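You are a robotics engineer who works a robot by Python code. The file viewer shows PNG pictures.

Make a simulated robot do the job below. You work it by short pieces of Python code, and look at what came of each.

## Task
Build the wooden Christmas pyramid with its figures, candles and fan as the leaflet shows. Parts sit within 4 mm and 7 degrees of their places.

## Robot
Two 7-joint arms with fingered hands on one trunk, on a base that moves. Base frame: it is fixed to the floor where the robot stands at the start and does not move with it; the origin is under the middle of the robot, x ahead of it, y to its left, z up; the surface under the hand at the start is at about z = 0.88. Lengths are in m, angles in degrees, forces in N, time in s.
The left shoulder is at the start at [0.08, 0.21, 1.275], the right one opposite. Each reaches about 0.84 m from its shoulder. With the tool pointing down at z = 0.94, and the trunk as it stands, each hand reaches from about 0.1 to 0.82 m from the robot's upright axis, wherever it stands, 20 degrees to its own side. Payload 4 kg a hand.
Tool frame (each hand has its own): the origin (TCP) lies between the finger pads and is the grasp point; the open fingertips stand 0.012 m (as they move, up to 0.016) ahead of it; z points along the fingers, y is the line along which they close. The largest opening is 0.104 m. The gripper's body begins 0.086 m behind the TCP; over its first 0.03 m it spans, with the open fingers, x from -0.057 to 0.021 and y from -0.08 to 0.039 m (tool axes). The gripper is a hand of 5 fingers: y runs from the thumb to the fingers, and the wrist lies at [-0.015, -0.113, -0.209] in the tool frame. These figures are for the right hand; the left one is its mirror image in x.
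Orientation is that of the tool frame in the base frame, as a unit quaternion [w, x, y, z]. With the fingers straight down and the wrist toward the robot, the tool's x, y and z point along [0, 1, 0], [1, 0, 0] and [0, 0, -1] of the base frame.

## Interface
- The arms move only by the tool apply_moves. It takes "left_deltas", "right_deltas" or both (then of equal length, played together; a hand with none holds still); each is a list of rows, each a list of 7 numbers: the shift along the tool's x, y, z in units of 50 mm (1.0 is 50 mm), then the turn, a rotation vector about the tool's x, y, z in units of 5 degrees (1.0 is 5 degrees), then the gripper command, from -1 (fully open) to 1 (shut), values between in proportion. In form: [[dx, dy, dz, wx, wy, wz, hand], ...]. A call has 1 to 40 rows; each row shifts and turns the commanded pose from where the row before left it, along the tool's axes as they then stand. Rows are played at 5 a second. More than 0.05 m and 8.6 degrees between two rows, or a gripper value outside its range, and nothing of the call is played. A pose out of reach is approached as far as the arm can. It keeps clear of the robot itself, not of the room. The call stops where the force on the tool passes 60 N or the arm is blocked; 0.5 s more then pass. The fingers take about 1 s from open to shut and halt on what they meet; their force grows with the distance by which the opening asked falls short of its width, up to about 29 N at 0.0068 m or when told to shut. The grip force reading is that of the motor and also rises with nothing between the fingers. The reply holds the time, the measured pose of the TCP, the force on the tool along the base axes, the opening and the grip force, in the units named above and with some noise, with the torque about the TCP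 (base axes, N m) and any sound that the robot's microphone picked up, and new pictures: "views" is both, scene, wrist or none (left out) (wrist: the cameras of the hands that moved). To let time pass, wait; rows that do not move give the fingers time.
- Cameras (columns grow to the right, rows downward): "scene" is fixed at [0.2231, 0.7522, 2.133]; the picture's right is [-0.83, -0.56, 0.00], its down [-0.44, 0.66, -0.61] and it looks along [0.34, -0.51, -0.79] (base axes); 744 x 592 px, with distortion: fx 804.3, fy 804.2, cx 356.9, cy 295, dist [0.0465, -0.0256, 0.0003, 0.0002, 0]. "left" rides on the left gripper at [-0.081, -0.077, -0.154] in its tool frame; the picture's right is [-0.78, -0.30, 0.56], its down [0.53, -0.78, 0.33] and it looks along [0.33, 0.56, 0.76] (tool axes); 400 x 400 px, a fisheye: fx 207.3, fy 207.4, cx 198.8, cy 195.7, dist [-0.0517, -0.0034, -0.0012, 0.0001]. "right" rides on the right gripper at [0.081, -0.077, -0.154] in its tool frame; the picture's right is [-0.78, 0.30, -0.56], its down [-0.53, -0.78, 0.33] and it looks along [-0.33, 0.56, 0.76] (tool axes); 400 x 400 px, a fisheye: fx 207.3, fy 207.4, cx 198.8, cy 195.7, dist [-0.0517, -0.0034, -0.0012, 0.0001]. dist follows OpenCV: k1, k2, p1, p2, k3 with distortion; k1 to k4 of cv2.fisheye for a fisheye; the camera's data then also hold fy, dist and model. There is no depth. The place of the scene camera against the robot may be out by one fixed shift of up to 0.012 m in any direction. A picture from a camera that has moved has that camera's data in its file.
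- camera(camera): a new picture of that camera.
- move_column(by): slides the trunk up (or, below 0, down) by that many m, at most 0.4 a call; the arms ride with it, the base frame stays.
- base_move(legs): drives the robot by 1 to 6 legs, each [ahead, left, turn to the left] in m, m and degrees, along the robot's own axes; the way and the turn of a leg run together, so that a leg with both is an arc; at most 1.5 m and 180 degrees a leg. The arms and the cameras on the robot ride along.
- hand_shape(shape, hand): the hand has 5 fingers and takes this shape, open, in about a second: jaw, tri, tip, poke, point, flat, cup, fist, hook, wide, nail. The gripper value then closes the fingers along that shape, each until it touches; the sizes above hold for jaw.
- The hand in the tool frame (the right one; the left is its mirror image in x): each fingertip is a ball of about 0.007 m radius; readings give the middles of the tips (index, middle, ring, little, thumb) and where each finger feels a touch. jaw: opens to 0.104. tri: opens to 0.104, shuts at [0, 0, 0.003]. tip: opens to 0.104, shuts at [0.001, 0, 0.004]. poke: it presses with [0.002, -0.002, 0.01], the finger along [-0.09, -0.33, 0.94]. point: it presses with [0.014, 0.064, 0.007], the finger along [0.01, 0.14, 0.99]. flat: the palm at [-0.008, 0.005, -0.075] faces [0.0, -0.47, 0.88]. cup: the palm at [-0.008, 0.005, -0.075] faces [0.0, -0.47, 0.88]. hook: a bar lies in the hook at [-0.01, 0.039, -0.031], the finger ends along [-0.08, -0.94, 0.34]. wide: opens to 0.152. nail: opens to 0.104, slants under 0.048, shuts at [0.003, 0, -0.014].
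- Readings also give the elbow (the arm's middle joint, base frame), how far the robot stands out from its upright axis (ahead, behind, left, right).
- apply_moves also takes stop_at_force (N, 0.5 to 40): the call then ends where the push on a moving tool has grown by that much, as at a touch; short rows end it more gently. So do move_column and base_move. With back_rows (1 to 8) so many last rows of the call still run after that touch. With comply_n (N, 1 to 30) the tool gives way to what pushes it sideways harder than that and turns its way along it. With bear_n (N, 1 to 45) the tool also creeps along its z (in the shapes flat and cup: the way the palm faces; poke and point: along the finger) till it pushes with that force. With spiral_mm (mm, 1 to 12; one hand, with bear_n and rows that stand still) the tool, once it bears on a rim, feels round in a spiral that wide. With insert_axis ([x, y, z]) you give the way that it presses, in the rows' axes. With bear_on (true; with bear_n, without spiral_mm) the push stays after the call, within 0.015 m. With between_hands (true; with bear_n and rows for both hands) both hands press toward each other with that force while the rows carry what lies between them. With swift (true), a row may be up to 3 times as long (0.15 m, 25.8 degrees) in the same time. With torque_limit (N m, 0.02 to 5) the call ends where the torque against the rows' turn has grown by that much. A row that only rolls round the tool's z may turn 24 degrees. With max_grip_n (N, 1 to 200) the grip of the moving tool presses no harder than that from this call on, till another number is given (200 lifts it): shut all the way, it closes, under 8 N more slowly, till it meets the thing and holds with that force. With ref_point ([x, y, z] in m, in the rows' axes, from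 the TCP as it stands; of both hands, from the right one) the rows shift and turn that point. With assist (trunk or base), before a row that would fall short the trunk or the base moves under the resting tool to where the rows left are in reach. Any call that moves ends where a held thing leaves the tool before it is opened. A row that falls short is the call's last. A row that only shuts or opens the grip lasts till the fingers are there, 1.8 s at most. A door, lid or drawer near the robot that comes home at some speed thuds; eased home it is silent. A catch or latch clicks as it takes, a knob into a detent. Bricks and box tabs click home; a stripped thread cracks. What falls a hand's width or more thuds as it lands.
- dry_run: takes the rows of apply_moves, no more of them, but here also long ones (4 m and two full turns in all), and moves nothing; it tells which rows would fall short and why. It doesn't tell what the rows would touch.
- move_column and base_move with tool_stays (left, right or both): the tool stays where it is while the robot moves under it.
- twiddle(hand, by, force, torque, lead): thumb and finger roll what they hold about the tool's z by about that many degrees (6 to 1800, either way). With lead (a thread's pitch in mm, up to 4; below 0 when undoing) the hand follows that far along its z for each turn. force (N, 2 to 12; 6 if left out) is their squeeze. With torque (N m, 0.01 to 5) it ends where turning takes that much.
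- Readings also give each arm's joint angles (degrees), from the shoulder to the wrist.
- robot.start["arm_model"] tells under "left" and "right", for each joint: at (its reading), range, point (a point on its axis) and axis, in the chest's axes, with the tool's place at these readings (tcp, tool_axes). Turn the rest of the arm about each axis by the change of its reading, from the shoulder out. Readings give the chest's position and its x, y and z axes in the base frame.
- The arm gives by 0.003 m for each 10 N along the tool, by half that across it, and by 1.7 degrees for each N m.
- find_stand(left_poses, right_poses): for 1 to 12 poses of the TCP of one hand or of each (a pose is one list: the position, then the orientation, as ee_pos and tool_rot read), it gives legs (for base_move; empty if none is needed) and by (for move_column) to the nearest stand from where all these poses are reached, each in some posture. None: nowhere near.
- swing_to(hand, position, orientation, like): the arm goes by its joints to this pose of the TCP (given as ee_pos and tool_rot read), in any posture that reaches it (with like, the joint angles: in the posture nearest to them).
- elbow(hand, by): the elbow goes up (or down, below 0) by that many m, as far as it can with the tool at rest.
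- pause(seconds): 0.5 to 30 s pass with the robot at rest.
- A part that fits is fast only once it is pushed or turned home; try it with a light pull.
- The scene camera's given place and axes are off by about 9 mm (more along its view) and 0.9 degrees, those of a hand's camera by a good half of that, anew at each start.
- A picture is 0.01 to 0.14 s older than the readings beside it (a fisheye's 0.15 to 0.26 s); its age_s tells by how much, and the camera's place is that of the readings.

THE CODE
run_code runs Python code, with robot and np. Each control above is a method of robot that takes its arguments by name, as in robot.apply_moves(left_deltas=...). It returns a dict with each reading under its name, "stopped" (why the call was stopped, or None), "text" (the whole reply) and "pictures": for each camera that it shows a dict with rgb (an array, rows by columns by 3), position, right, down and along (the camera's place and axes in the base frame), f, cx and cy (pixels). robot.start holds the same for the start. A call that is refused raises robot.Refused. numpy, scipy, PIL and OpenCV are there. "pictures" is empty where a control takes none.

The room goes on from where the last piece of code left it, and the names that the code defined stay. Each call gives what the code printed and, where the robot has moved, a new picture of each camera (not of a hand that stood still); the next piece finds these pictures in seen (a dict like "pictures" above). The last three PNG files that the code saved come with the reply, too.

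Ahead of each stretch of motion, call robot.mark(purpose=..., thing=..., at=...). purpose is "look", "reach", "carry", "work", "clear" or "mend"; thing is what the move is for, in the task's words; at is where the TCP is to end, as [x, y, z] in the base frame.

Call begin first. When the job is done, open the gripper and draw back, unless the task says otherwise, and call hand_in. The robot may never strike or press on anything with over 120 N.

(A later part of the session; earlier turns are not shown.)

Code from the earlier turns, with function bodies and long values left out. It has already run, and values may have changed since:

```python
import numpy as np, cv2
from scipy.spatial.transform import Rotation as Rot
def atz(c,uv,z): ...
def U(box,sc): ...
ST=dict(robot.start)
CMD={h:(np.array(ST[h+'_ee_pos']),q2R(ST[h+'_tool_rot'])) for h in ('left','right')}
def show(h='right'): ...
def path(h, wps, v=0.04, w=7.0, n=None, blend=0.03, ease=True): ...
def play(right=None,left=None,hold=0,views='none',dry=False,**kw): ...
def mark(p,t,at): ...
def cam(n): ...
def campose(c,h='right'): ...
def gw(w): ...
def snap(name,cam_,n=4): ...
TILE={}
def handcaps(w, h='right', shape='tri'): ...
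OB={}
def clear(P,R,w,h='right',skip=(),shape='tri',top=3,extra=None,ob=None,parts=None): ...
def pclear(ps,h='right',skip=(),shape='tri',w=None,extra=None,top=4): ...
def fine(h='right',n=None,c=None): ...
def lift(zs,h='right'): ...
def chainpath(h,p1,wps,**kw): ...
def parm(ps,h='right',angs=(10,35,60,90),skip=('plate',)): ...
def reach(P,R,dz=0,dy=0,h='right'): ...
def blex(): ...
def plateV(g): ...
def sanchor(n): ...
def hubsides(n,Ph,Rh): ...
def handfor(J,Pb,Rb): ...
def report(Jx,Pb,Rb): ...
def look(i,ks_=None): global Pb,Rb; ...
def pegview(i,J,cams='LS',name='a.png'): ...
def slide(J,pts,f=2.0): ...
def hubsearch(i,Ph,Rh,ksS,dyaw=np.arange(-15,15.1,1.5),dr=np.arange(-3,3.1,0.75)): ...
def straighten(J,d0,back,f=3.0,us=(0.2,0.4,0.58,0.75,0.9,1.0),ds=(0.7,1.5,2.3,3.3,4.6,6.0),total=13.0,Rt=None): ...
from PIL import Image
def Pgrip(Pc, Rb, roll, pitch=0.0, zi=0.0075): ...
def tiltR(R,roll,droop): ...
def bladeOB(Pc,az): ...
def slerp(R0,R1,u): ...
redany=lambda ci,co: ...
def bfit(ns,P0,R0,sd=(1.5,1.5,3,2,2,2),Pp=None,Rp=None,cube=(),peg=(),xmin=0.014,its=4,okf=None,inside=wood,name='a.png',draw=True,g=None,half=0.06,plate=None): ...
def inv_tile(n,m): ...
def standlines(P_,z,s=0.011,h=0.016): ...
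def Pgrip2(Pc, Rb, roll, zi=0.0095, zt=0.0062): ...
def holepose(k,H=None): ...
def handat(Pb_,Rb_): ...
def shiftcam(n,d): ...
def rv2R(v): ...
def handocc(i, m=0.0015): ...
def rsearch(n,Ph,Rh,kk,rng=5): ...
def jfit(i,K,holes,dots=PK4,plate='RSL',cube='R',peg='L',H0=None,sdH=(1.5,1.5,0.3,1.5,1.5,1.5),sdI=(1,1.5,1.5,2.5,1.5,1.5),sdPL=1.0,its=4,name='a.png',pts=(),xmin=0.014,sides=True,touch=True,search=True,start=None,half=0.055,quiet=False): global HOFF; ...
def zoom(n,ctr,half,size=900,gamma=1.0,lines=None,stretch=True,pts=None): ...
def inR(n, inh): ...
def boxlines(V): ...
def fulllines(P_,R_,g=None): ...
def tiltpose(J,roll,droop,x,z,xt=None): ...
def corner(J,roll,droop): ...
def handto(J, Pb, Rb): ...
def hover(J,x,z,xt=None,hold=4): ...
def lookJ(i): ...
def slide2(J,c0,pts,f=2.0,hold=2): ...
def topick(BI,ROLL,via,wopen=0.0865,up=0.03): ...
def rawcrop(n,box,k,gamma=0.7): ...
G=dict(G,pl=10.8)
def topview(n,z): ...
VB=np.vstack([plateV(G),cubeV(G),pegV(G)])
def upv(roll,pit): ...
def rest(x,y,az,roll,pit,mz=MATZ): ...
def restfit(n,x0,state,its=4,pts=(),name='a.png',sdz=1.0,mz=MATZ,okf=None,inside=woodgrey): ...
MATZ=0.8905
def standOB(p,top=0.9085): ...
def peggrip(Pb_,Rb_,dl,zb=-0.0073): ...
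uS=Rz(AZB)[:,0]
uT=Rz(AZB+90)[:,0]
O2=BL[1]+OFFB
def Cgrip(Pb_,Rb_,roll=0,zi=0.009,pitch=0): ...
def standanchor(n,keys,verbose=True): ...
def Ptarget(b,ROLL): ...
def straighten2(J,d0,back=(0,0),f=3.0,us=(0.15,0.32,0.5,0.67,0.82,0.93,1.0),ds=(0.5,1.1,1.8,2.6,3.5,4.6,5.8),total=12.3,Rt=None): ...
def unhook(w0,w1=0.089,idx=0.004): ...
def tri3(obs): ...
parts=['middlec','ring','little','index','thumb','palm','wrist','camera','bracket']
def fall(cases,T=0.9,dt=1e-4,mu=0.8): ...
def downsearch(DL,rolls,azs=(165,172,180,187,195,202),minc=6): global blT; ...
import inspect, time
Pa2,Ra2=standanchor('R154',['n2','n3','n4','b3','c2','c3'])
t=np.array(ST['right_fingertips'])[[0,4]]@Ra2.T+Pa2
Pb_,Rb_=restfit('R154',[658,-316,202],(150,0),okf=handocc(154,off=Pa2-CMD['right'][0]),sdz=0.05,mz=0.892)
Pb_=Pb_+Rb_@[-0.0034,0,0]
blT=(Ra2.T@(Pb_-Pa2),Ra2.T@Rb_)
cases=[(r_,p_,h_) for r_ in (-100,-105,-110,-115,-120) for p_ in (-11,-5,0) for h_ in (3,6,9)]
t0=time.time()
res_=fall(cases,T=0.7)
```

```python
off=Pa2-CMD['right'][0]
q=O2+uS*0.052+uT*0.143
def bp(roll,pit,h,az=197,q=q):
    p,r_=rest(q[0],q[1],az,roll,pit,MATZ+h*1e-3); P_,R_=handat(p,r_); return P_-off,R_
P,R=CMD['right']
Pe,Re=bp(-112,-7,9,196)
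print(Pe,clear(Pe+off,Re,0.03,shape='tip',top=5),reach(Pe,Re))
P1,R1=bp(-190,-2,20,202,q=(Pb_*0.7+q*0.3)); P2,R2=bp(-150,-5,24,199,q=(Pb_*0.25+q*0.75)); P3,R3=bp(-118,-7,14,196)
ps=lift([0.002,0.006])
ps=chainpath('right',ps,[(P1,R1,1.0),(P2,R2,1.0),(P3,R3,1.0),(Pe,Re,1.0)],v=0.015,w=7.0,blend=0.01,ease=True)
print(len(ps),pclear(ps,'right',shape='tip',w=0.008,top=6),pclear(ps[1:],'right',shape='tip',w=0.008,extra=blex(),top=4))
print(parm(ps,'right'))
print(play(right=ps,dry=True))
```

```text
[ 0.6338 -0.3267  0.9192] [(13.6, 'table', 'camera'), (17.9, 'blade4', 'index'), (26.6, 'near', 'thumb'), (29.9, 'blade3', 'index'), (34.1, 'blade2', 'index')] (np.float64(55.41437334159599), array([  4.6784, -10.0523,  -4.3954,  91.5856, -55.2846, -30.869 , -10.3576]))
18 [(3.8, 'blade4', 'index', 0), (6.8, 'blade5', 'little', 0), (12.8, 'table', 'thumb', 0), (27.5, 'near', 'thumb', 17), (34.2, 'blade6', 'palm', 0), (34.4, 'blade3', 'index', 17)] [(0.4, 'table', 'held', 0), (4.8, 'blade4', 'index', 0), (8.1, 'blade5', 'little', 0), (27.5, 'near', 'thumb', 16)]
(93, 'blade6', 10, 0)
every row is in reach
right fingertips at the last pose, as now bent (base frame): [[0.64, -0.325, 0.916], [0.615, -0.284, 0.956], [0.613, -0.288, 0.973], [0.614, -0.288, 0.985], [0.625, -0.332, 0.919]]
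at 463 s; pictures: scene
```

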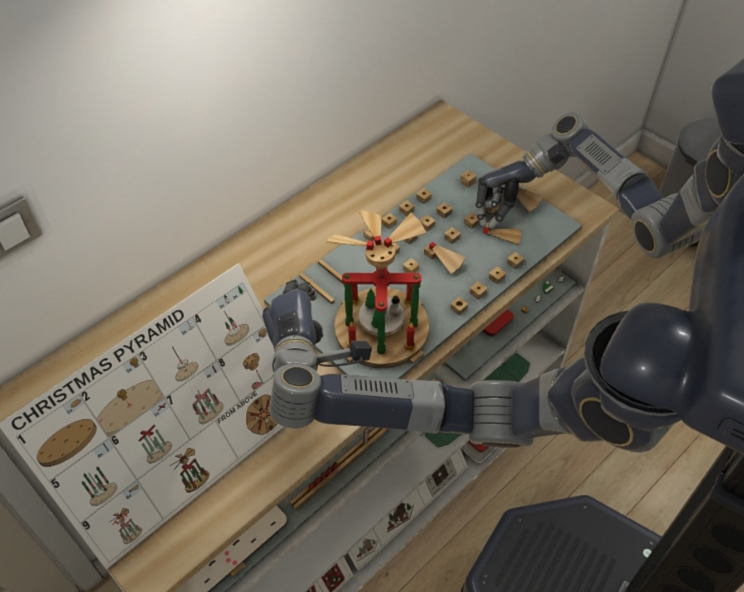

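```python
mark('mend','fallen blade: turn it over',Pe)
r=play(right=ps,hold=3); show('right'); print(ST['right_touch'])
snap('R155','right',6); snap('S155','scene',6); fine('right','R155')
P,R=campose(cam('R155'),'right'); 
Pa3,Ra3=CMD['right']; Pb3=Pa3+Ra3@blT[0]; Rb3=Ra3@blT[1]
print(Pb3,np.degrees(Rot.from_matrix(Rb3).as_euler('ZYX')))
Image.fromarray(np.hstack([zoom('R155',Pb3+Rb3@[0.03,0,0],0.07,gamma=0.7,lines=fulllines(Pb3,Rb3)),zoom('S155',Pb3,0.12,gamma=0.8)])).save('a.png')
```

```text
t 468.0 right P [ 0.6336 -0.3264  0.9198] err mm [-0.2  0.3  0.6] rot err [ 0.15 -0.22  0.1 ] F [-0.5, 1.1, 0.1] T [0.02, 0.03, 0.03] w 0.0059 gf 7.6 stopped None
[[0.0023, 0.0025, 0.0032], None, None, None, [0.0011, -0.0034, 0.0036]]
fine right [ 0.6337 -0.3271  0.9201] vs cmd mm [-0.1 -0.3  0.9] deg [ 0.13 -0.26  0.1 ]
[ 0.6351 -0.3371  0.9152] [-163.8915   -6.7171 -112.051 ]
at 468 s; pictures: scene, right, a.png
```

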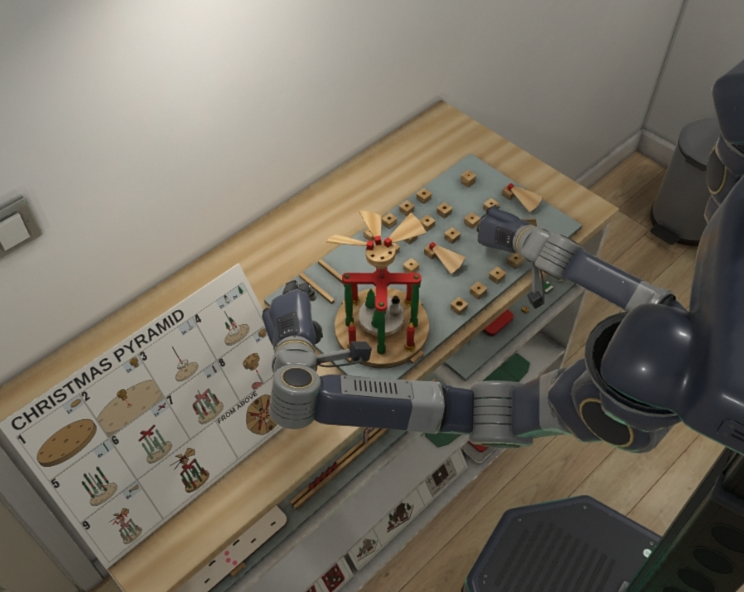

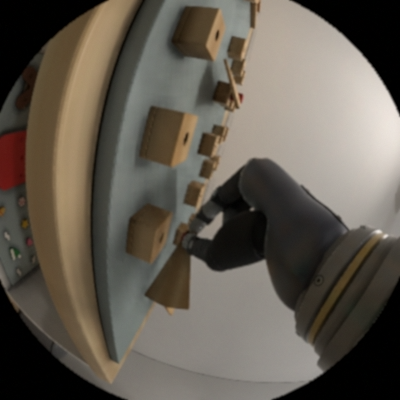

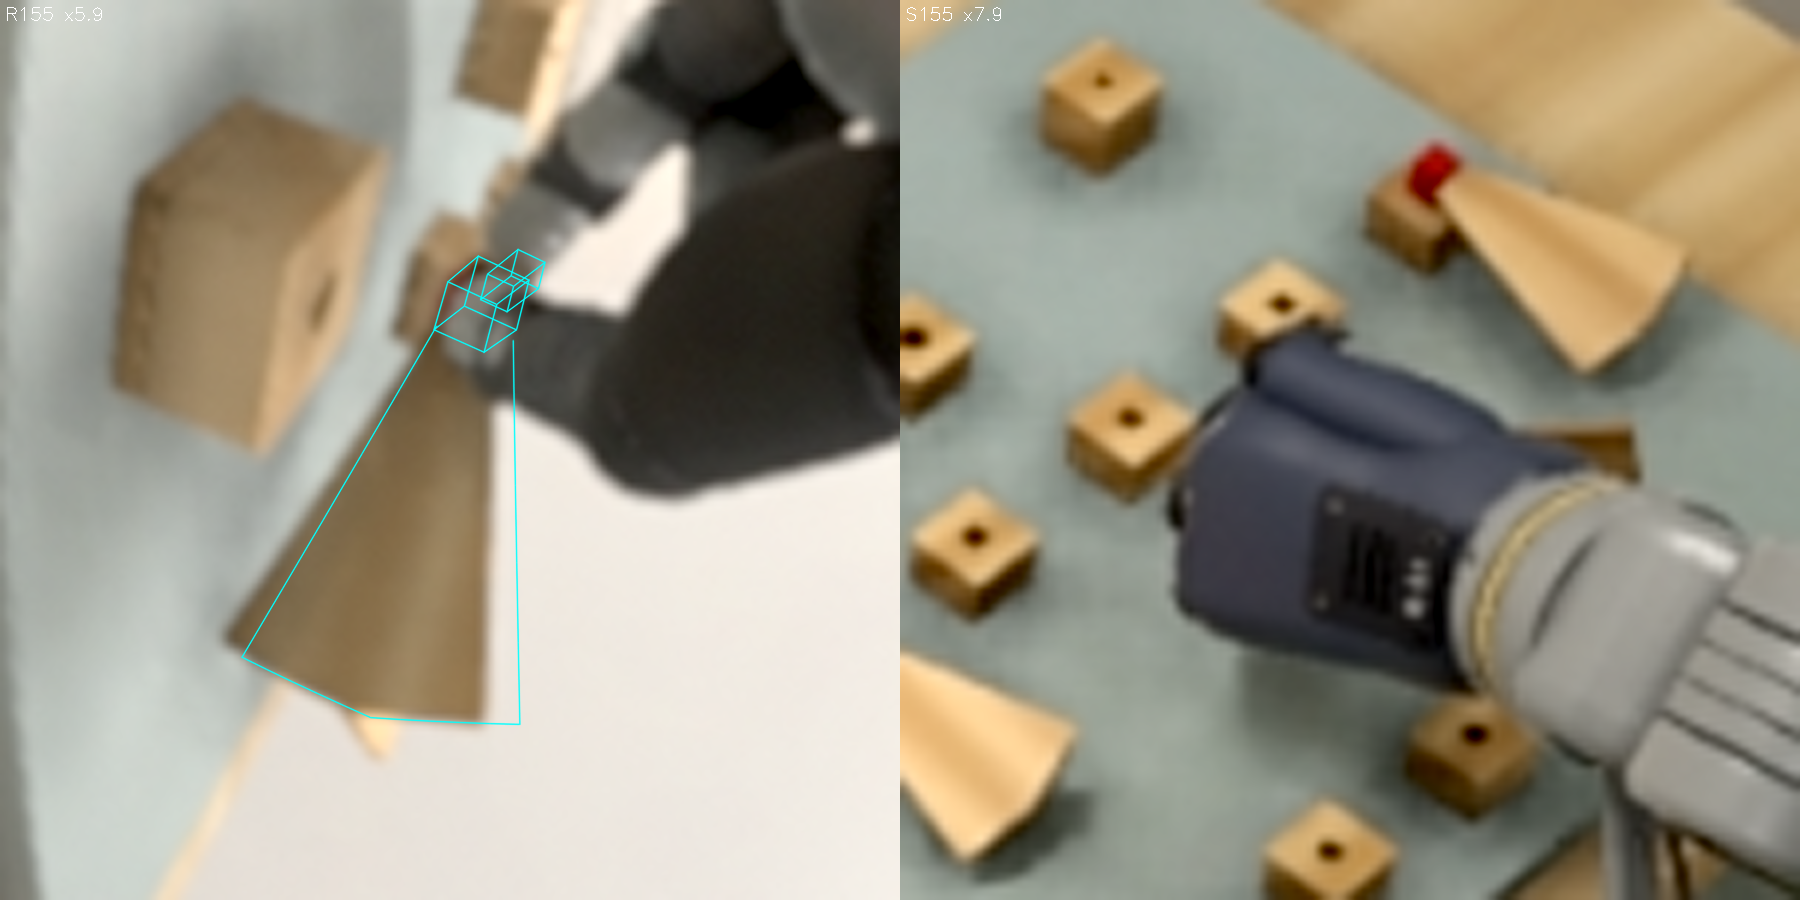

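```python
pe,re=rest(Pb3[0]-0.0045,Pb3[1]+0.0155+0.002,192,-31,11.7,0.892); print(pe)
for ro,pi in ((-10,-12),(0,-12),(-10,0),(10,-12),(-10,-25),(0,-25),(-10,12)):
    Pg,Rg=Cgrip(pe,re,roll=ro,pitch=pi); print(ro,pi,Pg,Rg[:,2].round(2),clear(Pg,Rg,0.022,shape='tip',top=3),reach(Pg,Rg))
print(ST['right_joints'] if 'right_joints' in ST else [k for k in ST])
```

```text
[ 0.6306 -0.3196  0.9028]
-10 -12 [ 0.6292 -0.3258  0.9135] [ 0.28  0.39 -0.88] [(6.8, 'table', 'thumb'), (24.3, 'blade6', 'thumb'), (27.5, 'blade5', 'thumb')] (np.float64(26.77272068308136), array([ 59.3097,  57.2195, -90.5788,  35.0482, -53.4242,  88.2273,  35.2996]))
0 -12 [ 0.6298 -0.3257  0.9137] [ 0.12  0.36 -0.93] [(6.8, 'table', 'thumb'), (25.3, 'blade5', 'thumb'), (30.0, 'blade6', 'thumb')] (np.float64(16.251625991076324), array([  48.9212,   55.0821,  -67.5668,   25.2768,  103.6345,  -98.7484, -138.211 ]))
-10 0 [ 0.6294 -0.3264  0.9132] [ 0.23  0.57 -0.79] [(3.5, 'table', 'thumb'), (14.7, 'blade6', 'thumb'), (24.8, 'blade5', 'thumb')] None
10 -12 [ 0.6304 -0.3255  0.9137] [-0.05  0.32 -0.95] [(6.8, 'table', 'thumb'), (22.9, 'blade5', 'thumb'), (36.3, 'blade6', 'thumb')] (np.float64(4.487474584989904), array([  35.3077,   59.9593,  -52.4843,    6.4875,   88.2833, -105.2343, -139.9162]))
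-10 -25 [ 0.629  -0.325   0.9137] [ 0.34  0.18 -0.92] [(10.6, 'table', 'thumb'), (31.8, 'blade5', 'thumb'), (34.4, 'near', 'index')] (np.float64(31.732989237637454), array([  67.4886,   48.0502,  -74.9351,   55.8212,   95.2059,  -83.267 , -130.5556]))
0 -25 [ 0.6296 -0.3249  0.9138] [ 0.18  0.14 -0.97] [(10.6, 'table', 'thumb'), (30.0, 'blade5', 'thumb'), (37.8, 'blade4', 'thumb')] (np.float64(28.897834657729376), array([  59.9884,   53.7513,  -77.8582,   48.9287,   98.3252,  -86.1022, -124.3702]))
-10 12 [ 0.6296 -0.327   0.9128] [ 0.17  0.72 -0.67] [(0.6, 'table', 'thumb'), (4.0, 'blade6', 'thumb'), (21.2, 'blade5', 'thumb')] None
['stopped', 'text', 't', 'left_ee_pos', 'left_tool_rot', 'left_force', 'left_ft_torque', 'left_gripper_width', 'left_gripper_force', 'left_shape', 'left_fingertips', 'left_joint angles', 'left_elbow', 'right_ee_pos', 'right_tool_rot', 'right_force', 'right_ft_torque', 'right_gripper_width', 'right_gripper_force', 'right_shape', 'right_fingertips', 'right_joint angles', 'right_elbow', 'trunk travel left (down, up)', 'robot x, y, heading', 'stands out', 'chest position', 'chest axes', 'pictures', 'arm_model', "left joints allow a turn about the tool's z of", "right joints allow a turn about the tool's z of", 'left_mean force', 'right_mean force', 'right_touch', 'stopped in row 7 (right hand)', 'stopped in row 3 (right hand)', 'stopped in row 10 (right hand)', 'left_touch', 'stopped in row 10 (left hand)', 'stopped in row 6 (right hand)', 'stopped in row 5 (right hand)', 'stopped in row 8 (right hand)', 'stopped in row 9 (right hand)', 'stopped in row 14 (right hand)', 'stopped in row 4 (right hand)', 'stopped in row 11 (right hand)', 'stopped in row 12 (right hand)']
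at 468 s; pictures: none, as the robot has not moved
```

```python
P,R=CMD['right']
Pg,Rg=Cgrip(pe,re,roll=-10,pitch=-15)
g=gw(0.03)
ps=[(P,R,gw(0.018)),(P,R,g),(P+[0,0.002,0.004],R,g),(P+[0,0.005,0.014],R,g)]
Pw=np.array([0.645,-0.315,0.985]); Rw=slerp(R,Rg,0.35)
ps=chainpath('right',ps,[(P+[0,0.008,0.03],slerp(R,Rg,0.06),g),(Pw,Rw,g)],v=0.03,w=7.5,ease=False)
print(len(ps),pclear(ps,'right',shape='tip',top=4),parm(ps,'right'),np.degrees(Rot.from_matrix(Rg@R.T).magnitude()))
print(play(right=ps,dry=True))
mark('mend','fallen blade: let it settle right side up',Pw)
r=play(right=ps,hold=3); show('right'); print([ (k,v) for k,v in r.items() if 'sound' in k or 'hear' in k])
snap('R156','right',6); snap('S156','scene',6); fine('right','R156')
Image.fromarray(np.hstack([zoom('R156',pe+re@[0.03,0,0],0.08,gamma=0.7,lines=fulllines(pe,re)),zoom('S156',pe,0.12,gamma=0.8)])).save('a.png')
```

```text
9 [(14.1, 'table', 'camera', 0), (17.9, 'blade4', 'index', 1), (28.1, 'near', 'thumb', 1), (31.2, 'blade3', 'index', 1)] (98, 'table', 10, 0) 95.36601577157042
every row is in reach
right fingertips at the last pose, as now bent (base frame): [[0.65, -0.309, 0.98], [0.617, -0.293, 1.032], [0.621, -0.298, 1.049], [0.626, -0.301, 1.061], [0.639, -0.323, 0.982]]
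t 471.6 right P [ 0.6435 -0.3155  0.9834] err mm [-1.5 -0.5 -1.6] rot err [-0.26 -0.03 -0.06] F [0.1, -0.6, 0.1] T [-0.02, 0.03, 0.01] w 0.0323 gf 0.0 stopped None
[]
fine right [ 0.6445 -0.3153  0.985 ] vs cmd mm [-0.5 -0.3 -0. ] deg [-0.2  -0.05 -0.11]
at 472 s; pictures: scene, right, a.png
```

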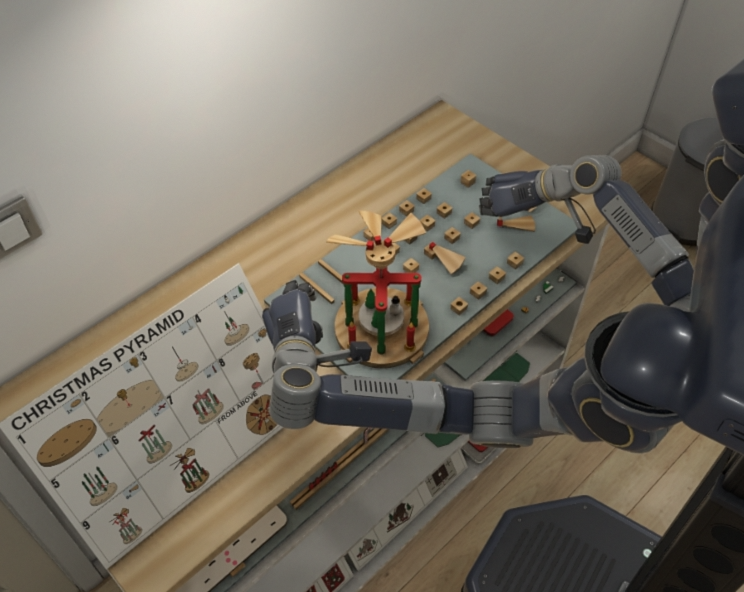

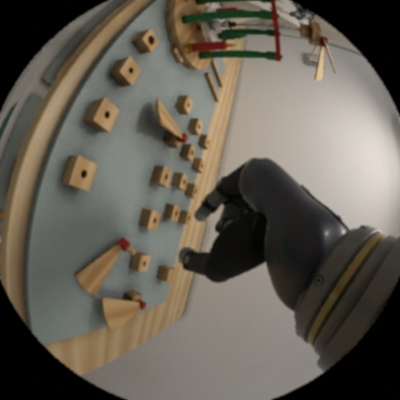

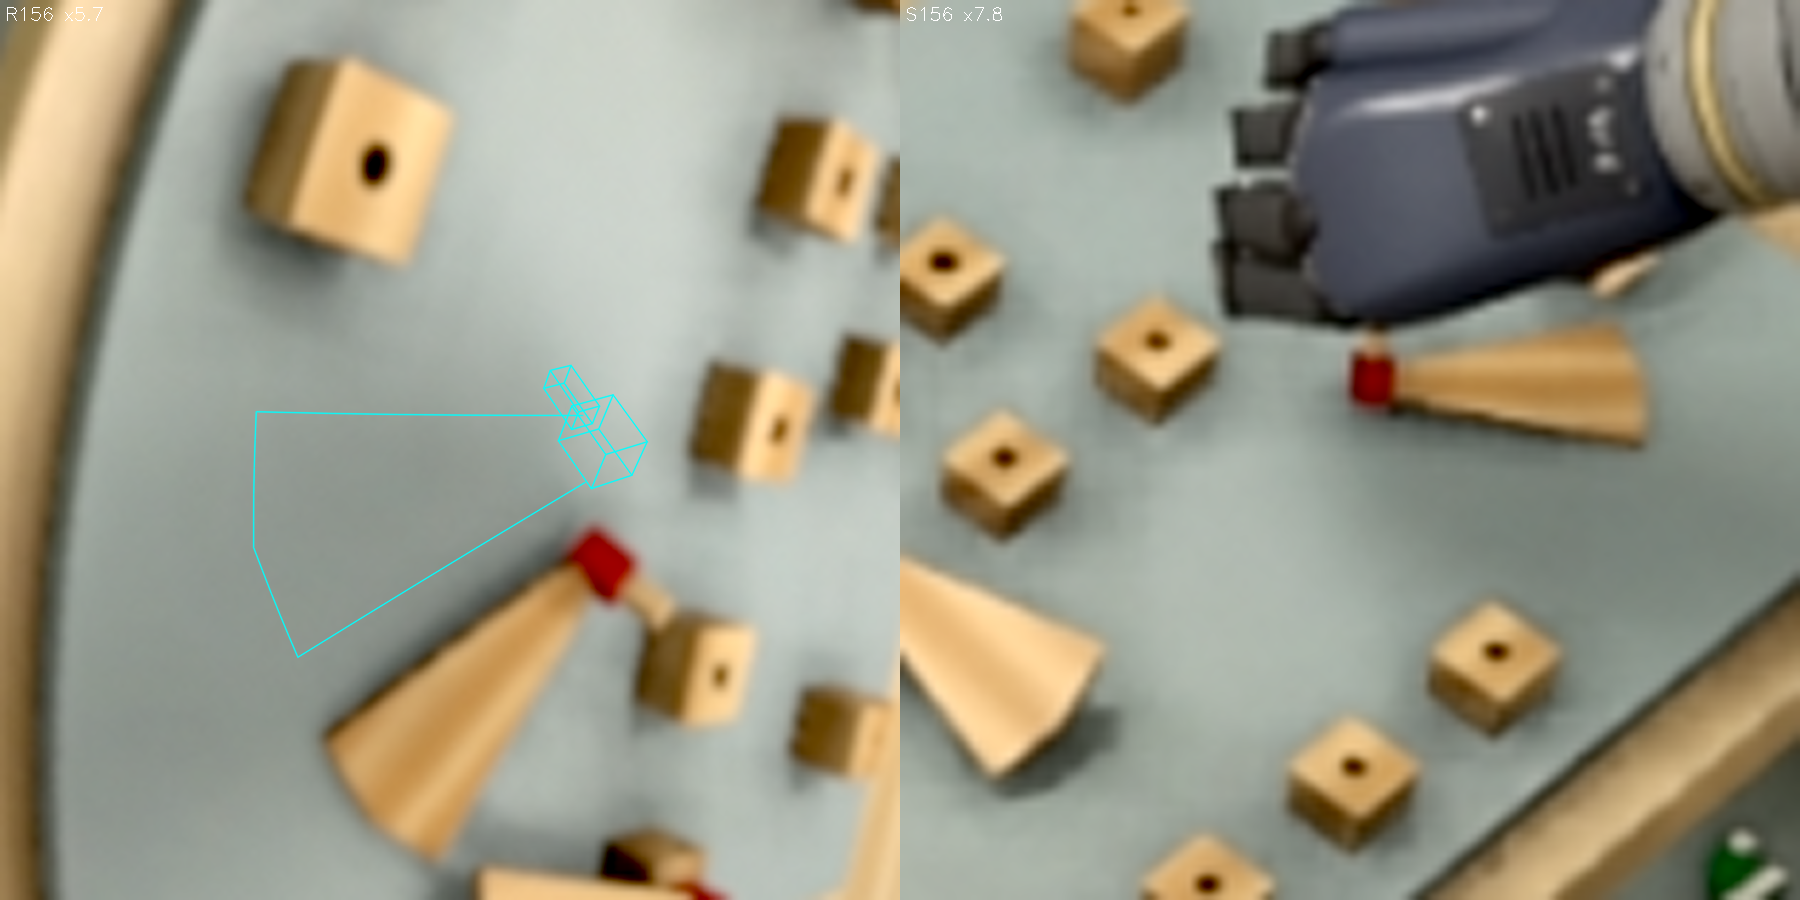

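```python
T_=TILE['R156']; print(T_, type(T_))
Pa,Ra=standanchor('R156',['n2','n3','n4','b3','b4','b5']); off=Pa-CMD['right'][0]
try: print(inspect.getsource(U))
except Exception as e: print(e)
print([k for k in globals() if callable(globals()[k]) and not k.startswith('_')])
```

```text
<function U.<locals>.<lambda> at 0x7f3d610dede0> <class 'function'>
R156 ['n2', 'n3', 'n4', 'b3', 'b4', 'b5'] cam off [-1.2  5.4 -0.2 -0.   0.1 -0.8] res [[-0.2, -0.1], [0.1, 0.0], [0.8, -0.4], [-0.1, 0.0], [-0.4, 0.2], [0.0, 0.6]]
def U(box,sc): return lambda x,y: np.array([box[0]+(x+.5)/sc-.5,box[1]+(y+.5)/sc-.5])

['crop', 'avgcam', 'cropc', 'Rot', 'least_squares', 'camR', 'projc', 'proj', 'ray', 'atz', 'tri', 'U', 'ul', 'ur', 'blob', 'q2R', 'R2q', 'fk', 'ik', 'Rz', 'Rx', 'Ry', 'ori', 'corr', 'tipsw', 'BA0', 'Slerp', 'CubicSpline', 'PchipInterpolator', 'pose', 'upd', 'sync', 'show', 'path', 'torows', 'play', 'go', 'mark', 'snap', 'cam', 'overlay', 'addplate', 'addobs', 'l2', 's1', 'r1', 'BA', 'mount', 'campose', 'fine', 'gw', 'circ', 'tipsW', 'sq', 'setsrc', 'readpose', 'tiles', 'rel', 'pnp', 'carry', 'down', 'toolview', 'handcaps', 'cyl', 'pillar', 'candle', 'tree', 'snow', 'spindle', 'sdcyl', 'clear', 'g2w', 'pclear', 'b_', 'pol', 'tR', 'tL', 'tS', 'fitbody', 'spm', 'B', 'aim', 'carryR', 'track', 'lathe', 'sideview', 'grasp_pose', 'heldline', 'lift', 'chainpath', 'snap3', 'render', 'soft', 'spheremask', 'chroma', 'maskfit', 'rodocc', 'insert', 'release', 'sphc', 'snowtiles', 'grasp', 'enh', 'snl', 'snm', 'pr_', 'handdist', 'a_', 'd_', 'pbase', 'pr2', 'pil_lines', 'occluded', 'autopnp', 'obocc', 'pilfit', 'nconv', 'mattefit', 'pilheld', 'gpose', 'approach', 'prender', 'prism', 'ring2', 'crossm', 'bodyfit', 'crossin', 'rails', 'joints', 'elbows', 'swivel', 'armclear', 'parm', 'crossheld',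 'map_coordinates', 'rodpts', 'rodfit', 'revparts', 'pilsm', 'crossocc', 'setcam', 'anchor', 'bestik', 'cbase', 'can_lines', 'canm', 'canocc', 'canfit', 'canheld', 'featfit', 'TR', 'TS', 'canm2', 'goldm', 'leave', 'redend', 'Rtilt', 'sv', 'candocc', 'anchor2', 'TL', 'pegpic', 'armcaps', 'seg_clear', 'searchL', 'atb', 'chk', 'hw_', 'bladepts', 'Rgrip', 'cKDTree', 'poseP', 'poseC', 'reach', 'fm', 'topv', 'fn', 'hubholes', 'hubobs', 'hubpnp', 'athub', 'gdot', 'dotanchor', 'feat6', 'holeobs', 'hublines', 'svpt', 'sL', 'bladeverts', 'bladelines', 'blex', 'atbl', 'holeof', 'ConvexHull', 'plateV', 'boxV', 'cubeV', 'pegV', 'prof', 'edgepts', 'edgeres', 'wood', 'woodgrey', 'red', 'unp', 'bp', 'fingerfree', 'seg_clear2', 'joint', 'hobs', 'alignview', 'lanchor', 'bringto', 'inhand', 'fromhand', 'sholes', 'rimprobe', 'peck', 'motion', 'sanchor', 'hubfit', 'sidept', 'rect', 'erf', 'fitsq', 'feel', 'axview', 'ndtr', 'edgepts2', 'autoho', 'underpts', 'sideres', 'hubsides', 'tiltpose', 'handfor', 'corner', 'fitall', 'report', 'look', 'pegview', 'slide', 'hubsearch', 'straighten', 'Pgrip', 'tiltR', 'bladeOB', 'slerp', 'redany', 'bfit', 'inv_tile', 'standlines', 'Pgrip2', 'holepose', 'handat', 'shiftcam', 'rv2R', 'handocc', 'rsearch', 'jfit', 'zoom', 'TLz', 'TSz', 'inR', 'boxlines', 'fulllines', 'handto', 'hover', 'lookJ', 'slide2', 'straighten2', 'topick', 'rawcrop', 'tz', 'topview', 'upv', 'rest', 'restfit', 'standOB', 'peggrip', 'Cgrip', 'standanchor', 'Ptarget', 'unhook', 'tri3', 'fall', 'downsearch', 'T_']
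at 472 s; pictures: none, as the robot has not moved
```

```python
c=cam('R156')
cs=[T_(322,738),T_(437,866)]; 
for u in cs: print(atz(c,u,0.893))
print(atz(c,T_(603,562),0.899), atz(c,T_(662,612),0.913))
V=plateV(G); print(V[:5]*1e3)
Pm,Rm=restfit('R156',[636,-350,218],(150,0),sdz=0.05,mz=0.892,pts=[(T_(603,562),np.array([0,0,0.006]))])
print(Pm,np.degrees(Rot.from_matrix(Rm).as_euler('ZYX')))
Image.fromarray(cv2.resize(np.clip(cam('R156')['f32'],0,255).astype(np.uint8),(1200,1200),interpolation=cv2.INTER_CUBIC)).save('b.png')
```

```text
[ 0.5709 -0.3713  0.893 ]
[ 0.5977 -0.4094  0.893 ]
[ 0.6419 -0.3489  0.899 ] [ 0.6449 -0.356   0.913 ]
[[  5.      -6.2158   3.566 ]
 [ 69.1    -19.0329  -3.834 ]
 [ 73.15    -0.5      6.866 ]
 [ 69.1     18.0329  17.566 ]
 [  5.       5.2158  10.166 ]]
rest [ 641.5 -351.5  213.3    0.    -4.6    1.3] sd [0.3 0.3 1.3 0.  0.8 1.3] [(35, np.float64(0.27)), (15, np.float64(0.33))] [array([-0.6,  0.2])]
[ 0.6415 -0.3515  0.9048] [-146.7332    1.3311  145.3736]
at 472 s; pictures: a.png, b.png
```

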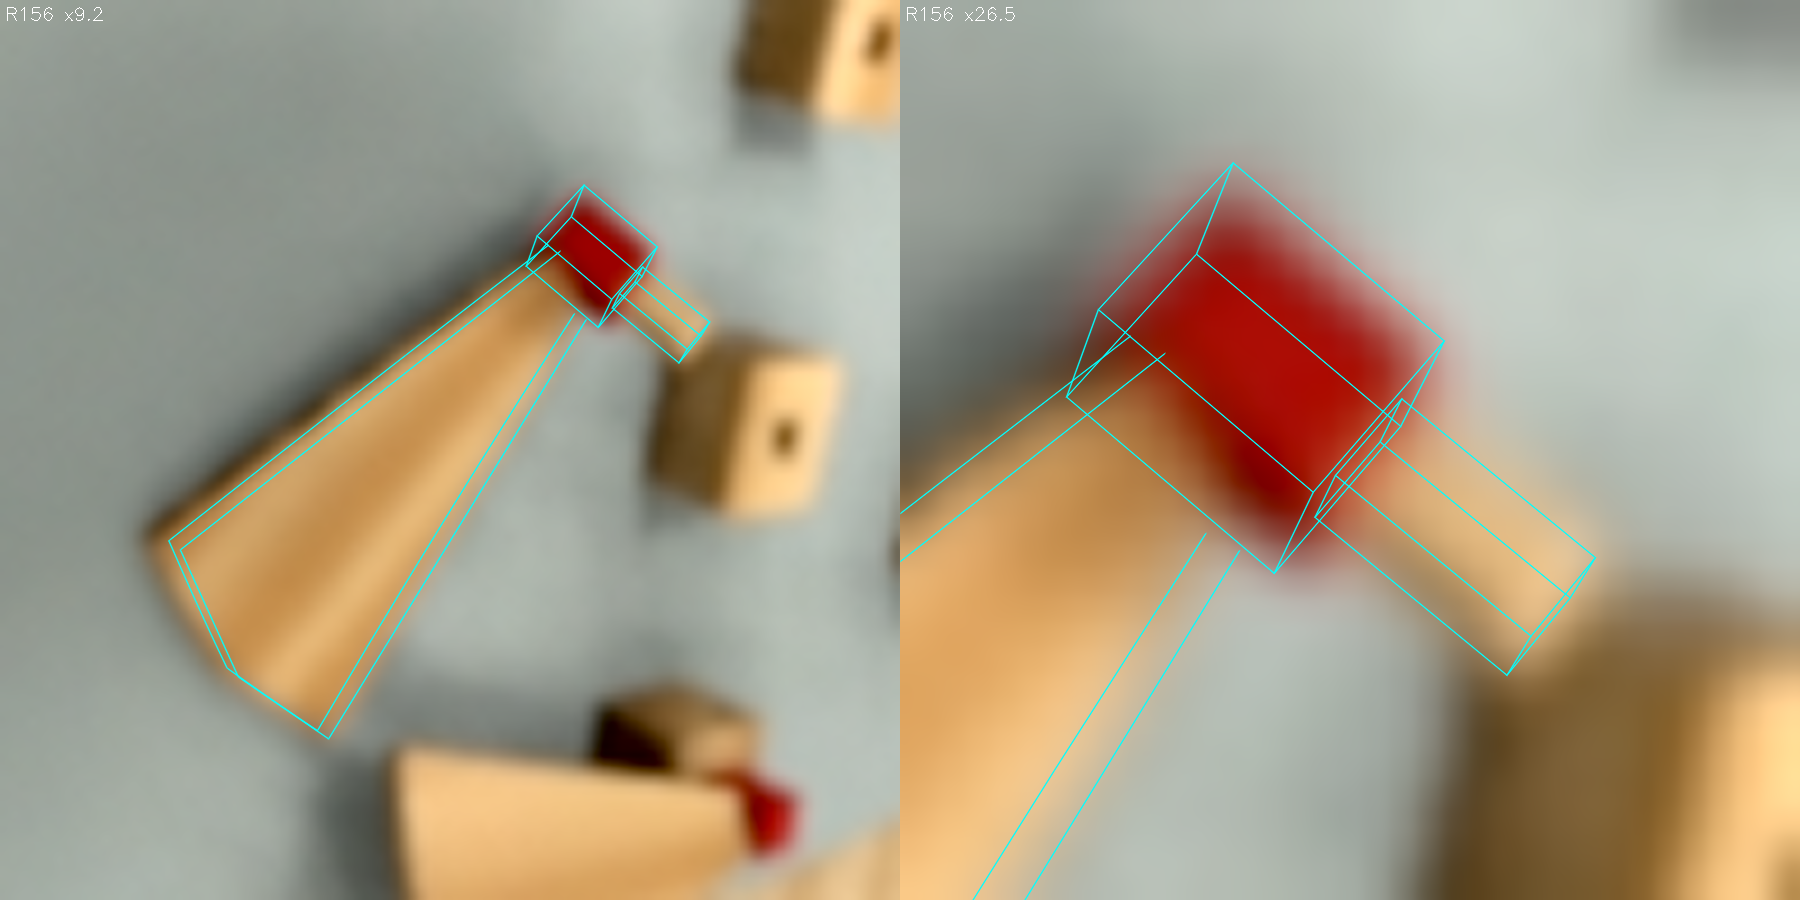

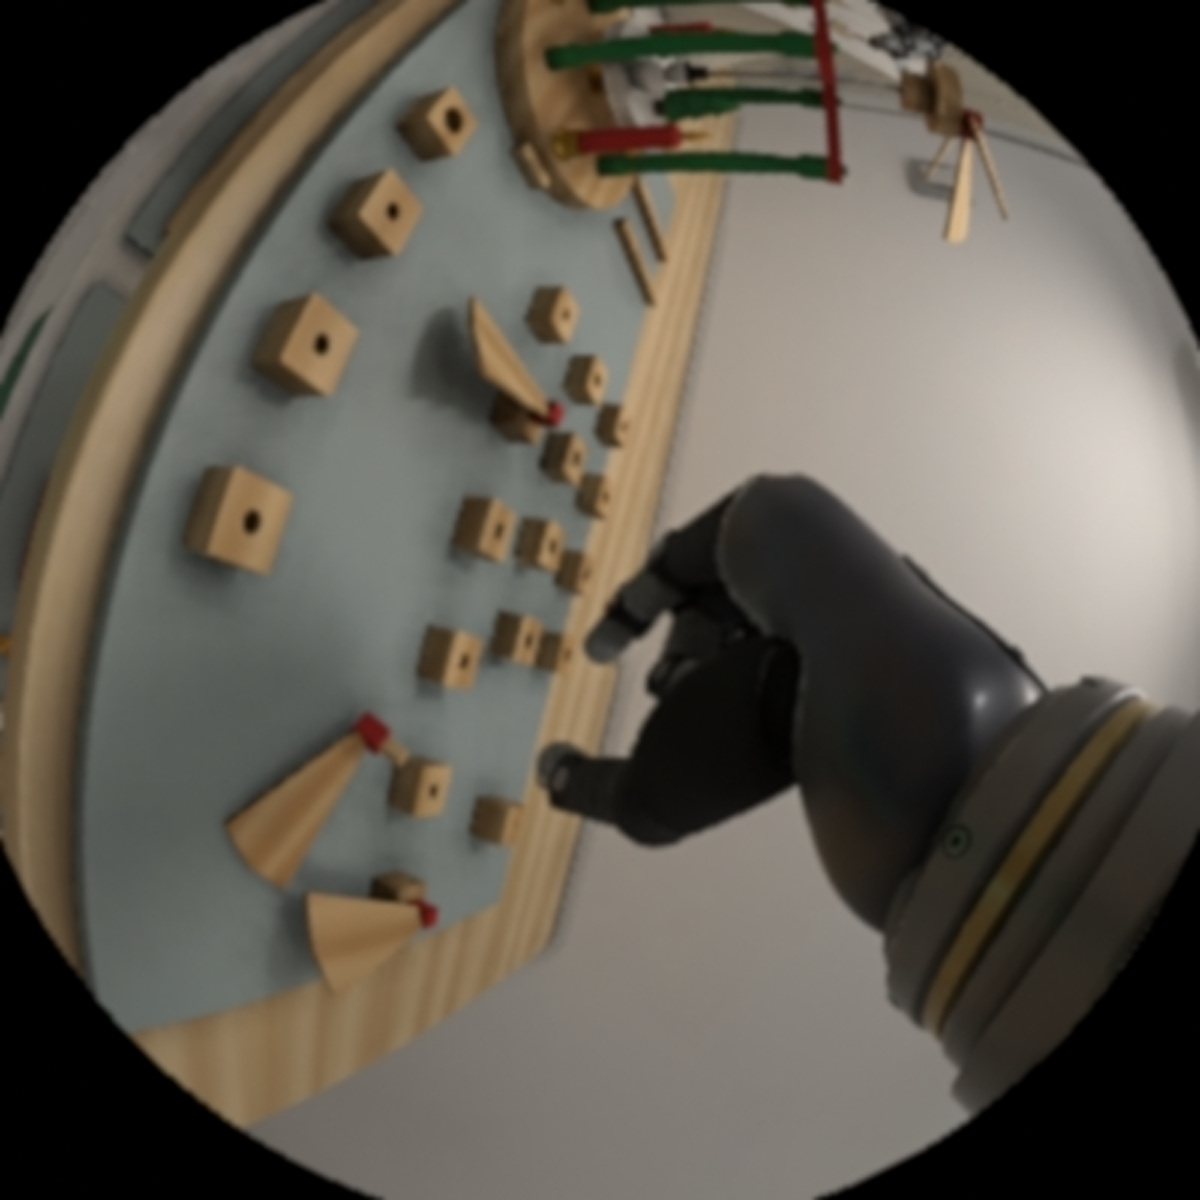

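```python
c=cam('R156'); Tb=U((0,0),3)
st_=lambda p:np.array([(p-O2)@uS,(p-O2)@uT])*1e3
print('mat',[st_(atz(c,Tb(*u),0.8905)).round(0) for u in [(85,760),(108,560),(168,380),(270,200),(92,980)]])
print('tab',[st_(atz(c,Tb(*u),0.8875)).round(0) for u in [(47,700),(70,520),(140,330),(250,160)]])
Pm,Rm=rest(0.6412,-0.3505,215,150,0,0.892); print(Pm)
for dl in (0,7,12,17,22,27,32):
    Pk,Rk_=peggrip(Pm,Rm,-dl,zb=-0.0078); print(dl,np.degrees(np.arccos(-Rk_[2,2])).round(0),clear(Pk,Rk_,0.017,shape='tip',top=3),reach(Pk,Rk_))
S,r_,N=handcaps(0.008,'right','tip')
for n in dict.fromkeys(N): m=N==n; print(n,S[m].min(0).round(3),S[m].max(0).round(3),r_[m].min(),r_[m].max())
```

```text
mat [array([162., 175.]), array([165., 121.]), array([167.,  72.]), array([166.,   8.]), array([163., 252.])]
tab [array([176., 161.]), array([180., 115.]), array([181.,  64.]), array([181.,   1.])]
[ 0.6412 -0.3505  0.9048]
0 30.0 [(12.5, 'blade5', 'little'), (13.4, 'table', 'thumb'), (14.2, 'blade4', 'index')] (np.float64(33.864457663463085), array([ 56.9217,  50.6897, -59.9863,  36.2528,  91.1449, -81.1355, -60.1912]))
7 37.0 [(5.8, 'blade5', 'little'), (13.3, 'table', 'thumb'), (14.0, 'blade4', 'index')] (np.float64(18.918656403862055), array([ 49.1066,  53.9651, -52.0959,  20.9187,  91.5237, -87.1263, -64.6469]))
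12 42.0 [(1.0, 'blade5', 'little'), (13.3, 'table', 'thumb'), (13.7, 'blade6', 'thumb')] None
17 47.0 [(-2.9, 'blade5', 'little'), (11.1, 'blade6', 'thumb'), (11.2, 'table', 'little')] None
22 52.0 [(-4.0, 'blade5', 'ring'), (5.7, 'table', 'little'), (8.3, 'blade6', 'thumb')] None
27 57.0 [(-8.2, 'blade5', 'ring'), (0.2, 'table', 'little'), (5.6, 'blade6', 'thumb')] None
32 62.0 [(-11.8, 'blade5', 'ring'), (-5.2, 'table', 'little'), (1.9, 'blade6', 'thumb')] None
index [ 0.     0.01  -0.078] [0.011 0.034 0.004] 0.007 0.011
middlec [-0.01  -0.007 -0.08 ] [-0.01   0.03  -0.033] 0.007 0.011
ring [-0.029 -0.007 -0.078] [-0.025  0.026 -0.035] 0.007 0.01
little [-0.046 -0.008 -0.082] [-0.036  0.02  -0.042] 0.007 0.01
thumb [ 0.    -0.033 -0.09 ] [ 0.    -0.01   0.003] 0.008 0.015
palm [-0.041 -0.048 -0.119] [ 0.007  0.02  -0.083] 0.016 0.018
wrist [-0.045 -0.113 -0.209] [ 0.015 -0.058 -0.136] 0.033 0.045
camera [ 0.081 -0.089 -0.17 ] [ 0.088 -0.077 -0.154] 0.024 0.024
bracket [ 0.02  -0.088 -0.17 ] [ 0.085 -0.085 -0.17 ] 0.01 0.01
at 472 s; pictures: none, as the robot has not moved
```

```python
cc=O2+uS*(0.183-5); OB['table']=[(cc[0],cc[1],0.8,0.8905,5.0)]
def twopt(roll):
    # pitch at which both the root (cube/peg) and the plate's corner touch
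    best=None
    for pit in np.arange(-20,15,0.1):
        R_=rv2R([0,pit,0])@rv2R([roll,0,0]); z=VB@R_[2]; a=z[VB[:,0]<0.01].min(); b=z[VB[:,0]>0.05].min()
        if best is None or abs(a-b)<best[0]: best=(abs(a-b),pit)
    return best[1]
DL=3; Pk,Rk_=peggrip(Pm,Rm,-DL,zb=-0.0078); blT=(Rk_.T@(Pm-Pk),Rk_.T@Rm)
for roll in (-112,-107,-102,-97,-92):
    pit=twopt(roll); o=[]
    for az in (172,180,187,195,202):
        for t_ in (130,145,160,175,190):
            for s_ in (42,52,62,72):
                q=O2+uS*s_*1e-3+uT*t_*1e-3; p,r_=rest(q[0],q[1],az,roll,pit,MATZ); P_,R_=handat(p,r_)
                cl=clear(P_,R_,0.018,shape='tip',top=3); cl2=clear(P_,R_,0.018,shape='tip',top=2,parts=['index']); hb=clear(P_,R_,0.008,shape='tip',top=1,extra=blex(),skip=('table',),parts=parts)
                o.append((min(cl2[0][0],hb[0][0]),az,t_,s_,cl,cl2[0],hb[0]))
    o.sort(key=lambda a:-a[0]); print(roll,round(pit,1)); [print('   ',k) for k in o[:3]]
```

```text
-112 -11.1
    (8.2, 195, 130, 62, [(2.1, 'table', 'index'), (9.0, 'blade2', 'palm'), (9.2, 'near', 'thumb')], (8.2, 'table', 'thumb'), (39.4, 'blade4', 'held'))
    (8.2, 195, 145, 62, [(2.1, 'table', 'index'), (11.3, 'near', 'thumb'), (22.7, 'blade2', 'palm')], (8.2, 'table', 'thumb'), (40.7, 'blade5', 'held'))
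    (8.2, 195, 145, 72, [(2.1, 'table', 'index'), (8.8, 'near', 'thumb'), (27.0, 'blade2', 'palm')], (8.2, 'table', 'thumb'), (50.1, 'blade5', 'held'))
-107 -11.2
    (6.7, 195, 160, 62, [(-0.4, 'table', 'index'), (8.5, 'near', 'thumb'), (27.5, 'blade4', 'index')], (6.7, 'table', 'thumb'), (37.1, 'blade5', 'held'))
    (6.7, 195, 160, 72, [(-0.4, 'table', 'index'), (7.9, 'near', 'thumb'), (37.5, 'blade4', 'index')], (6.7, 'table', 'thumb'), (43.8, 'blade6', 'held'))
    (6.7, 195, 175, 62, [(-0.4, 'table', 'index'), (9.0, 'near', 'palm'), (27.6, 'blade4', 'index')], (6.7, 'table', 'thumb'), (27.9, 'blade6', 'held'))
-102 -11.2
    (4.7, 202, 160, 42, [(-4.1, 'table', 'index'), (4.7, 'near', 'palm'), (12.2, 'blade4', 'index')], (4.7, 'near', 'palm'), (16.3, 'blade5', 'held'))
    (3.0, 195, 160, 52, [(-4.1, 'table', 'index'), (3.7, 'near', 'thumb'), (18.1, 'blade4', 'index')], (3.0, 'table', 'camera'), (27.1, 'blade5', 'held'))
    (2.6, 202, 160, 52, [(-4.1, 'table', 'index'), (2.6, 'near', 'palm'), (22.0, 'blade4', 'index')], (2.6, 'near', 'palm'), (26.2, 'blade5', 'held'))
-97 -11.1
    (-4.1, 202, 160, 42, [(-8.6, 'table', 'index'), (-4.1, 'near', 'palm'), (12.5, 'blade4', 'index')], (-4.1, 'near', 'palm'), (16.3, 'blade5', 'held'))
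    (-4.2, 195, 160, 52, [(-8.6, 'table', 'index'), (-4.2, 'near', 'thumb'), (18.5, 'blade4', 'index')], (-4.2, 'near', 'thumb'), (27.0, 'blade5', 'held'))
    (-4.4, 187, 175, 62, [(-8.6, 'table', 'index'), (-4.4, 'near', 'thumb'), (21.7, 'blade4', 'index')], (-4.4, 'near', 'thumb'), (28.3, 'blade6', 'held'))
-92 -10.9
    (-12.5, 195, 160, 42, [(-13.1, 'table', 'index'), (-8.0, 'near', 'palm'), (8.8, 'blade4', 'index')], (-12.5, 'table', 'palm'), (17.1, 'blade5', 'held'))
    (-12.7, 202, 160, 72, [(-13.1, 'table', 'index'), (-12.7, 'near', 'thumb'), (42.5, 'blade4', 'index')], (-12.7, 'near', 'thumb'), (37.9, 'blade6', 'held'))
    (-13.0, 180, 130, 72, [(-13.1, 'table', 'index'), (-13.0, 'near', 'thumb'), (-0.3, 'blade2', 'palm')], (-13.0, 'near', 'thumb'), (30.7, 'near', 'held'))
at 472 s; pictures: none, as the robot has not moved
```

```python
DL=2; Pk,Rk_=peggrip(Pm,Rm,-DL,zb=-0.0075); blT=(Rk_.T@(Pm-Pk),Rk_.T@Rm)
for roll in (-120,-117,-114):
  for pit in (-11,-8,-5):
    o=[]
    for az in (180,187,195):
        for t_ in (145,160,175):
            for s_ in (52,62):
                q=O2+uS*s_*1e-3+uT*t_*1e-3; p,r_=rest(q[0],q[1],az,roll,pit,MATZ); P_,R_=handat(p,r_)
                zi=(P_+R_@[0.002,0.008,0.0035])[2]-0.007-MATZ; P_=P_-[0,0,zi]
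                cl=clear(P_,R_,0.016,shape='tip',top=2); cl2=clear(P_,R_,0.016,shape='tip',top=2,parts=['index']); cl3=clear(P_,R_,0.016,shape='tip',top=2,skip=('table',))
                o.append((min(cl3[0][0],cl2[0][0]+5),az,t_,s_,round(zi*1e3,1),cl[0],cl2,cl3[0]))
    o.sort(key=lambda a:-a[0]); print(roll,pit); [print('   ',k) for k in o[:2]]
P,R=CMD['right']; offA=np.array([-0.0003,0.003,0])
Pp=Pk-offA-Rk_[:,2]*0.016; g=gw(0.018)
ps=path('right',[(Pp-Rk_[:,2]*0.03+[0,0.008,0.012],slerp(R,Rk_,0.8),g),(Pp,Rk_,g)],v=0.03,w=7.5)
print(len(ps),pclear(ps,'right',shape='tip',top=4),parm(ps,'right'))
print(play(right=ps+[(Pk-offA,Rk_,g)],dry=True))
```

```text
-120 -11
    (10.2, 180, 145, 62, np.float64(4.7), (-0.1, 'table', 'index'), [(5.2, 'table', 'thumb'), (12.0, 'near', 'camera')], (12.0, 'near', 'camera'))
    (10.2, 180, 160, 62, np.float64(4.7), (-0.1, 'table', 'index'), [(5.2, 'table', 'thumb'), (12.0, 'near', 'camera')], (12.0, 'near', 'camera'))
-120 -8
    (9.1, 180, 145, 62, np.float64(8.7), (0.3, 'table', 'index'), [(4.1, 'table', 'thumb'), (11.0, 'near', 'camera')], (11.0, 'near', 'camera'))
    (9.1, 180, 160, 62, np.float64(8.7), (0.3, 'table', 'index'), [(4.1, 'table', 'thumb'), (11.1, 'near', 'camera')], (11.1, 'near', 'camera'))
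-120 -5
    (7.9, 180, 145, 62, np.float64(12.9), (0.6, 'table', 'index'), [(2.9, 'table', 'thumb'), (10.4, 'near', 'camera')], (10.4, 'near', 'camera'))
    (7.9, 180, 160, 62, np.float64(12.9), (0.6, 'table', 'index'), [(2.9, 'table', 'thumb'), (10.5, 'near', 'camera')], (10.5, 'near', 'camera'))
-117 -11
    (10.2, 180, 175, 62, np.float64(3.9), (-0.0, 'table', 'index'), [(5.2, 'table', 'thumb'), (12.7, 'near', 'camera')], (12.7, 'near', 'camera'))
    (10.2, 187, 145, 52, np.float64(3.9), (-0.0, 'table', 'index'), [(5.2, 'table', 'thumb'), (16.3, 'blade4', 'middlec')], (11.6, 'blade4', 'index'))
-117 -8
    (9.1, 187, 145, 62, np.float64(8.1), (0.3, 'table', 'index'), [(4.1, 'table', 'thumb'), (11.0, 'near', 'thumb')], (11.0, 'near', 'thumb'))
    (9.1, 187, 160, 62, np.float64(8.1), (0.3, 'table', 'index'), [(4.1, 'table', 'thumb'), (14.6, 'near', 'thumb')], (14.6, 'near', 'thumb'))
-117 -5
    (7.9, 195, 145, 52, np.float64(12.2), (0.7, 'table', 'index'), [(2.9, 'table', 'thumb'), (12.2, 'near', 'thumb')], (12.2, 'near', 'thumb'))
    (7.9, 195, 145, 62, np.float64(12.2), (0.7, 'table', 'index'), [(2.9, 'table', 'thumb'), (8.2, 'near', 'thumb')], (8.2, 'near', 'thumb'))
-114 -11
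    (10.3, 195, 145, 52, np.float64(3.2), (-0.2, 'table', 'index'), [(5.3, 'table', 'thumb'), (14.1, 'near', 'thumb')], (14.1, 'near', 'thumb'))
    (10.3, 195, 160, 52, np.float64(3.2), (-0.2, 'table', 'index'), [(5.3, 'table', 'thumb'), (17.2, 'near', 'thumb')], (16.7, 'blade4', 'index'))
-114 -8
    (9.1, 195, 145, 52, np.float64(7.4), (0.4, 'table', 'index'), [(4.1, 'table', 'thumb'), (11.8, 'near', 'thumb')], (11.8, 'near', 'thumb'))
    (9.1, 195, 160, 52, np.float64(7.4), (0.4, 'table', 'index'), [(4.1, 'table', 'thumb'), (15.1, 'near', 'thumb')], (15.1, 'near', 'thumb'))
-114 -5
    (8.0, 195, 160, 62, np.float64(11.5), (0.7, 'table', 'index'), [(3.0, 'table', 'thumb'), (10.1, 'near', 'thumb')], (10.1, 'near', 'thumb'))
    (8.0, 195, 175, 62, np.float64(11.5), (0.7, 'table', 'index'), [(3.0, 'table', 'thumb'), (15.4, 'near', 'thumb')], (15.4, 'near', 'thumb'))
13 [(16.5, 'blade5', 'index', 12), (18.4, 'blade6', 'thumb', 12), (25.7, 'blade4', 'index', 12), (26.7, 'table', 'thumb', 12)] (131, 'blade6', 10, 12)
every row is in reach
right fingertips at the last pose, as now bent (base frame): [[0.662, -0.343, 0.91], [0.66, -0.386, 0.95], [0.668, -0.402, 0.947], [0.675, -0.414, 0.947], [0.625, -0.369, 0.911]]
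at 472 s; pictures: scene
```

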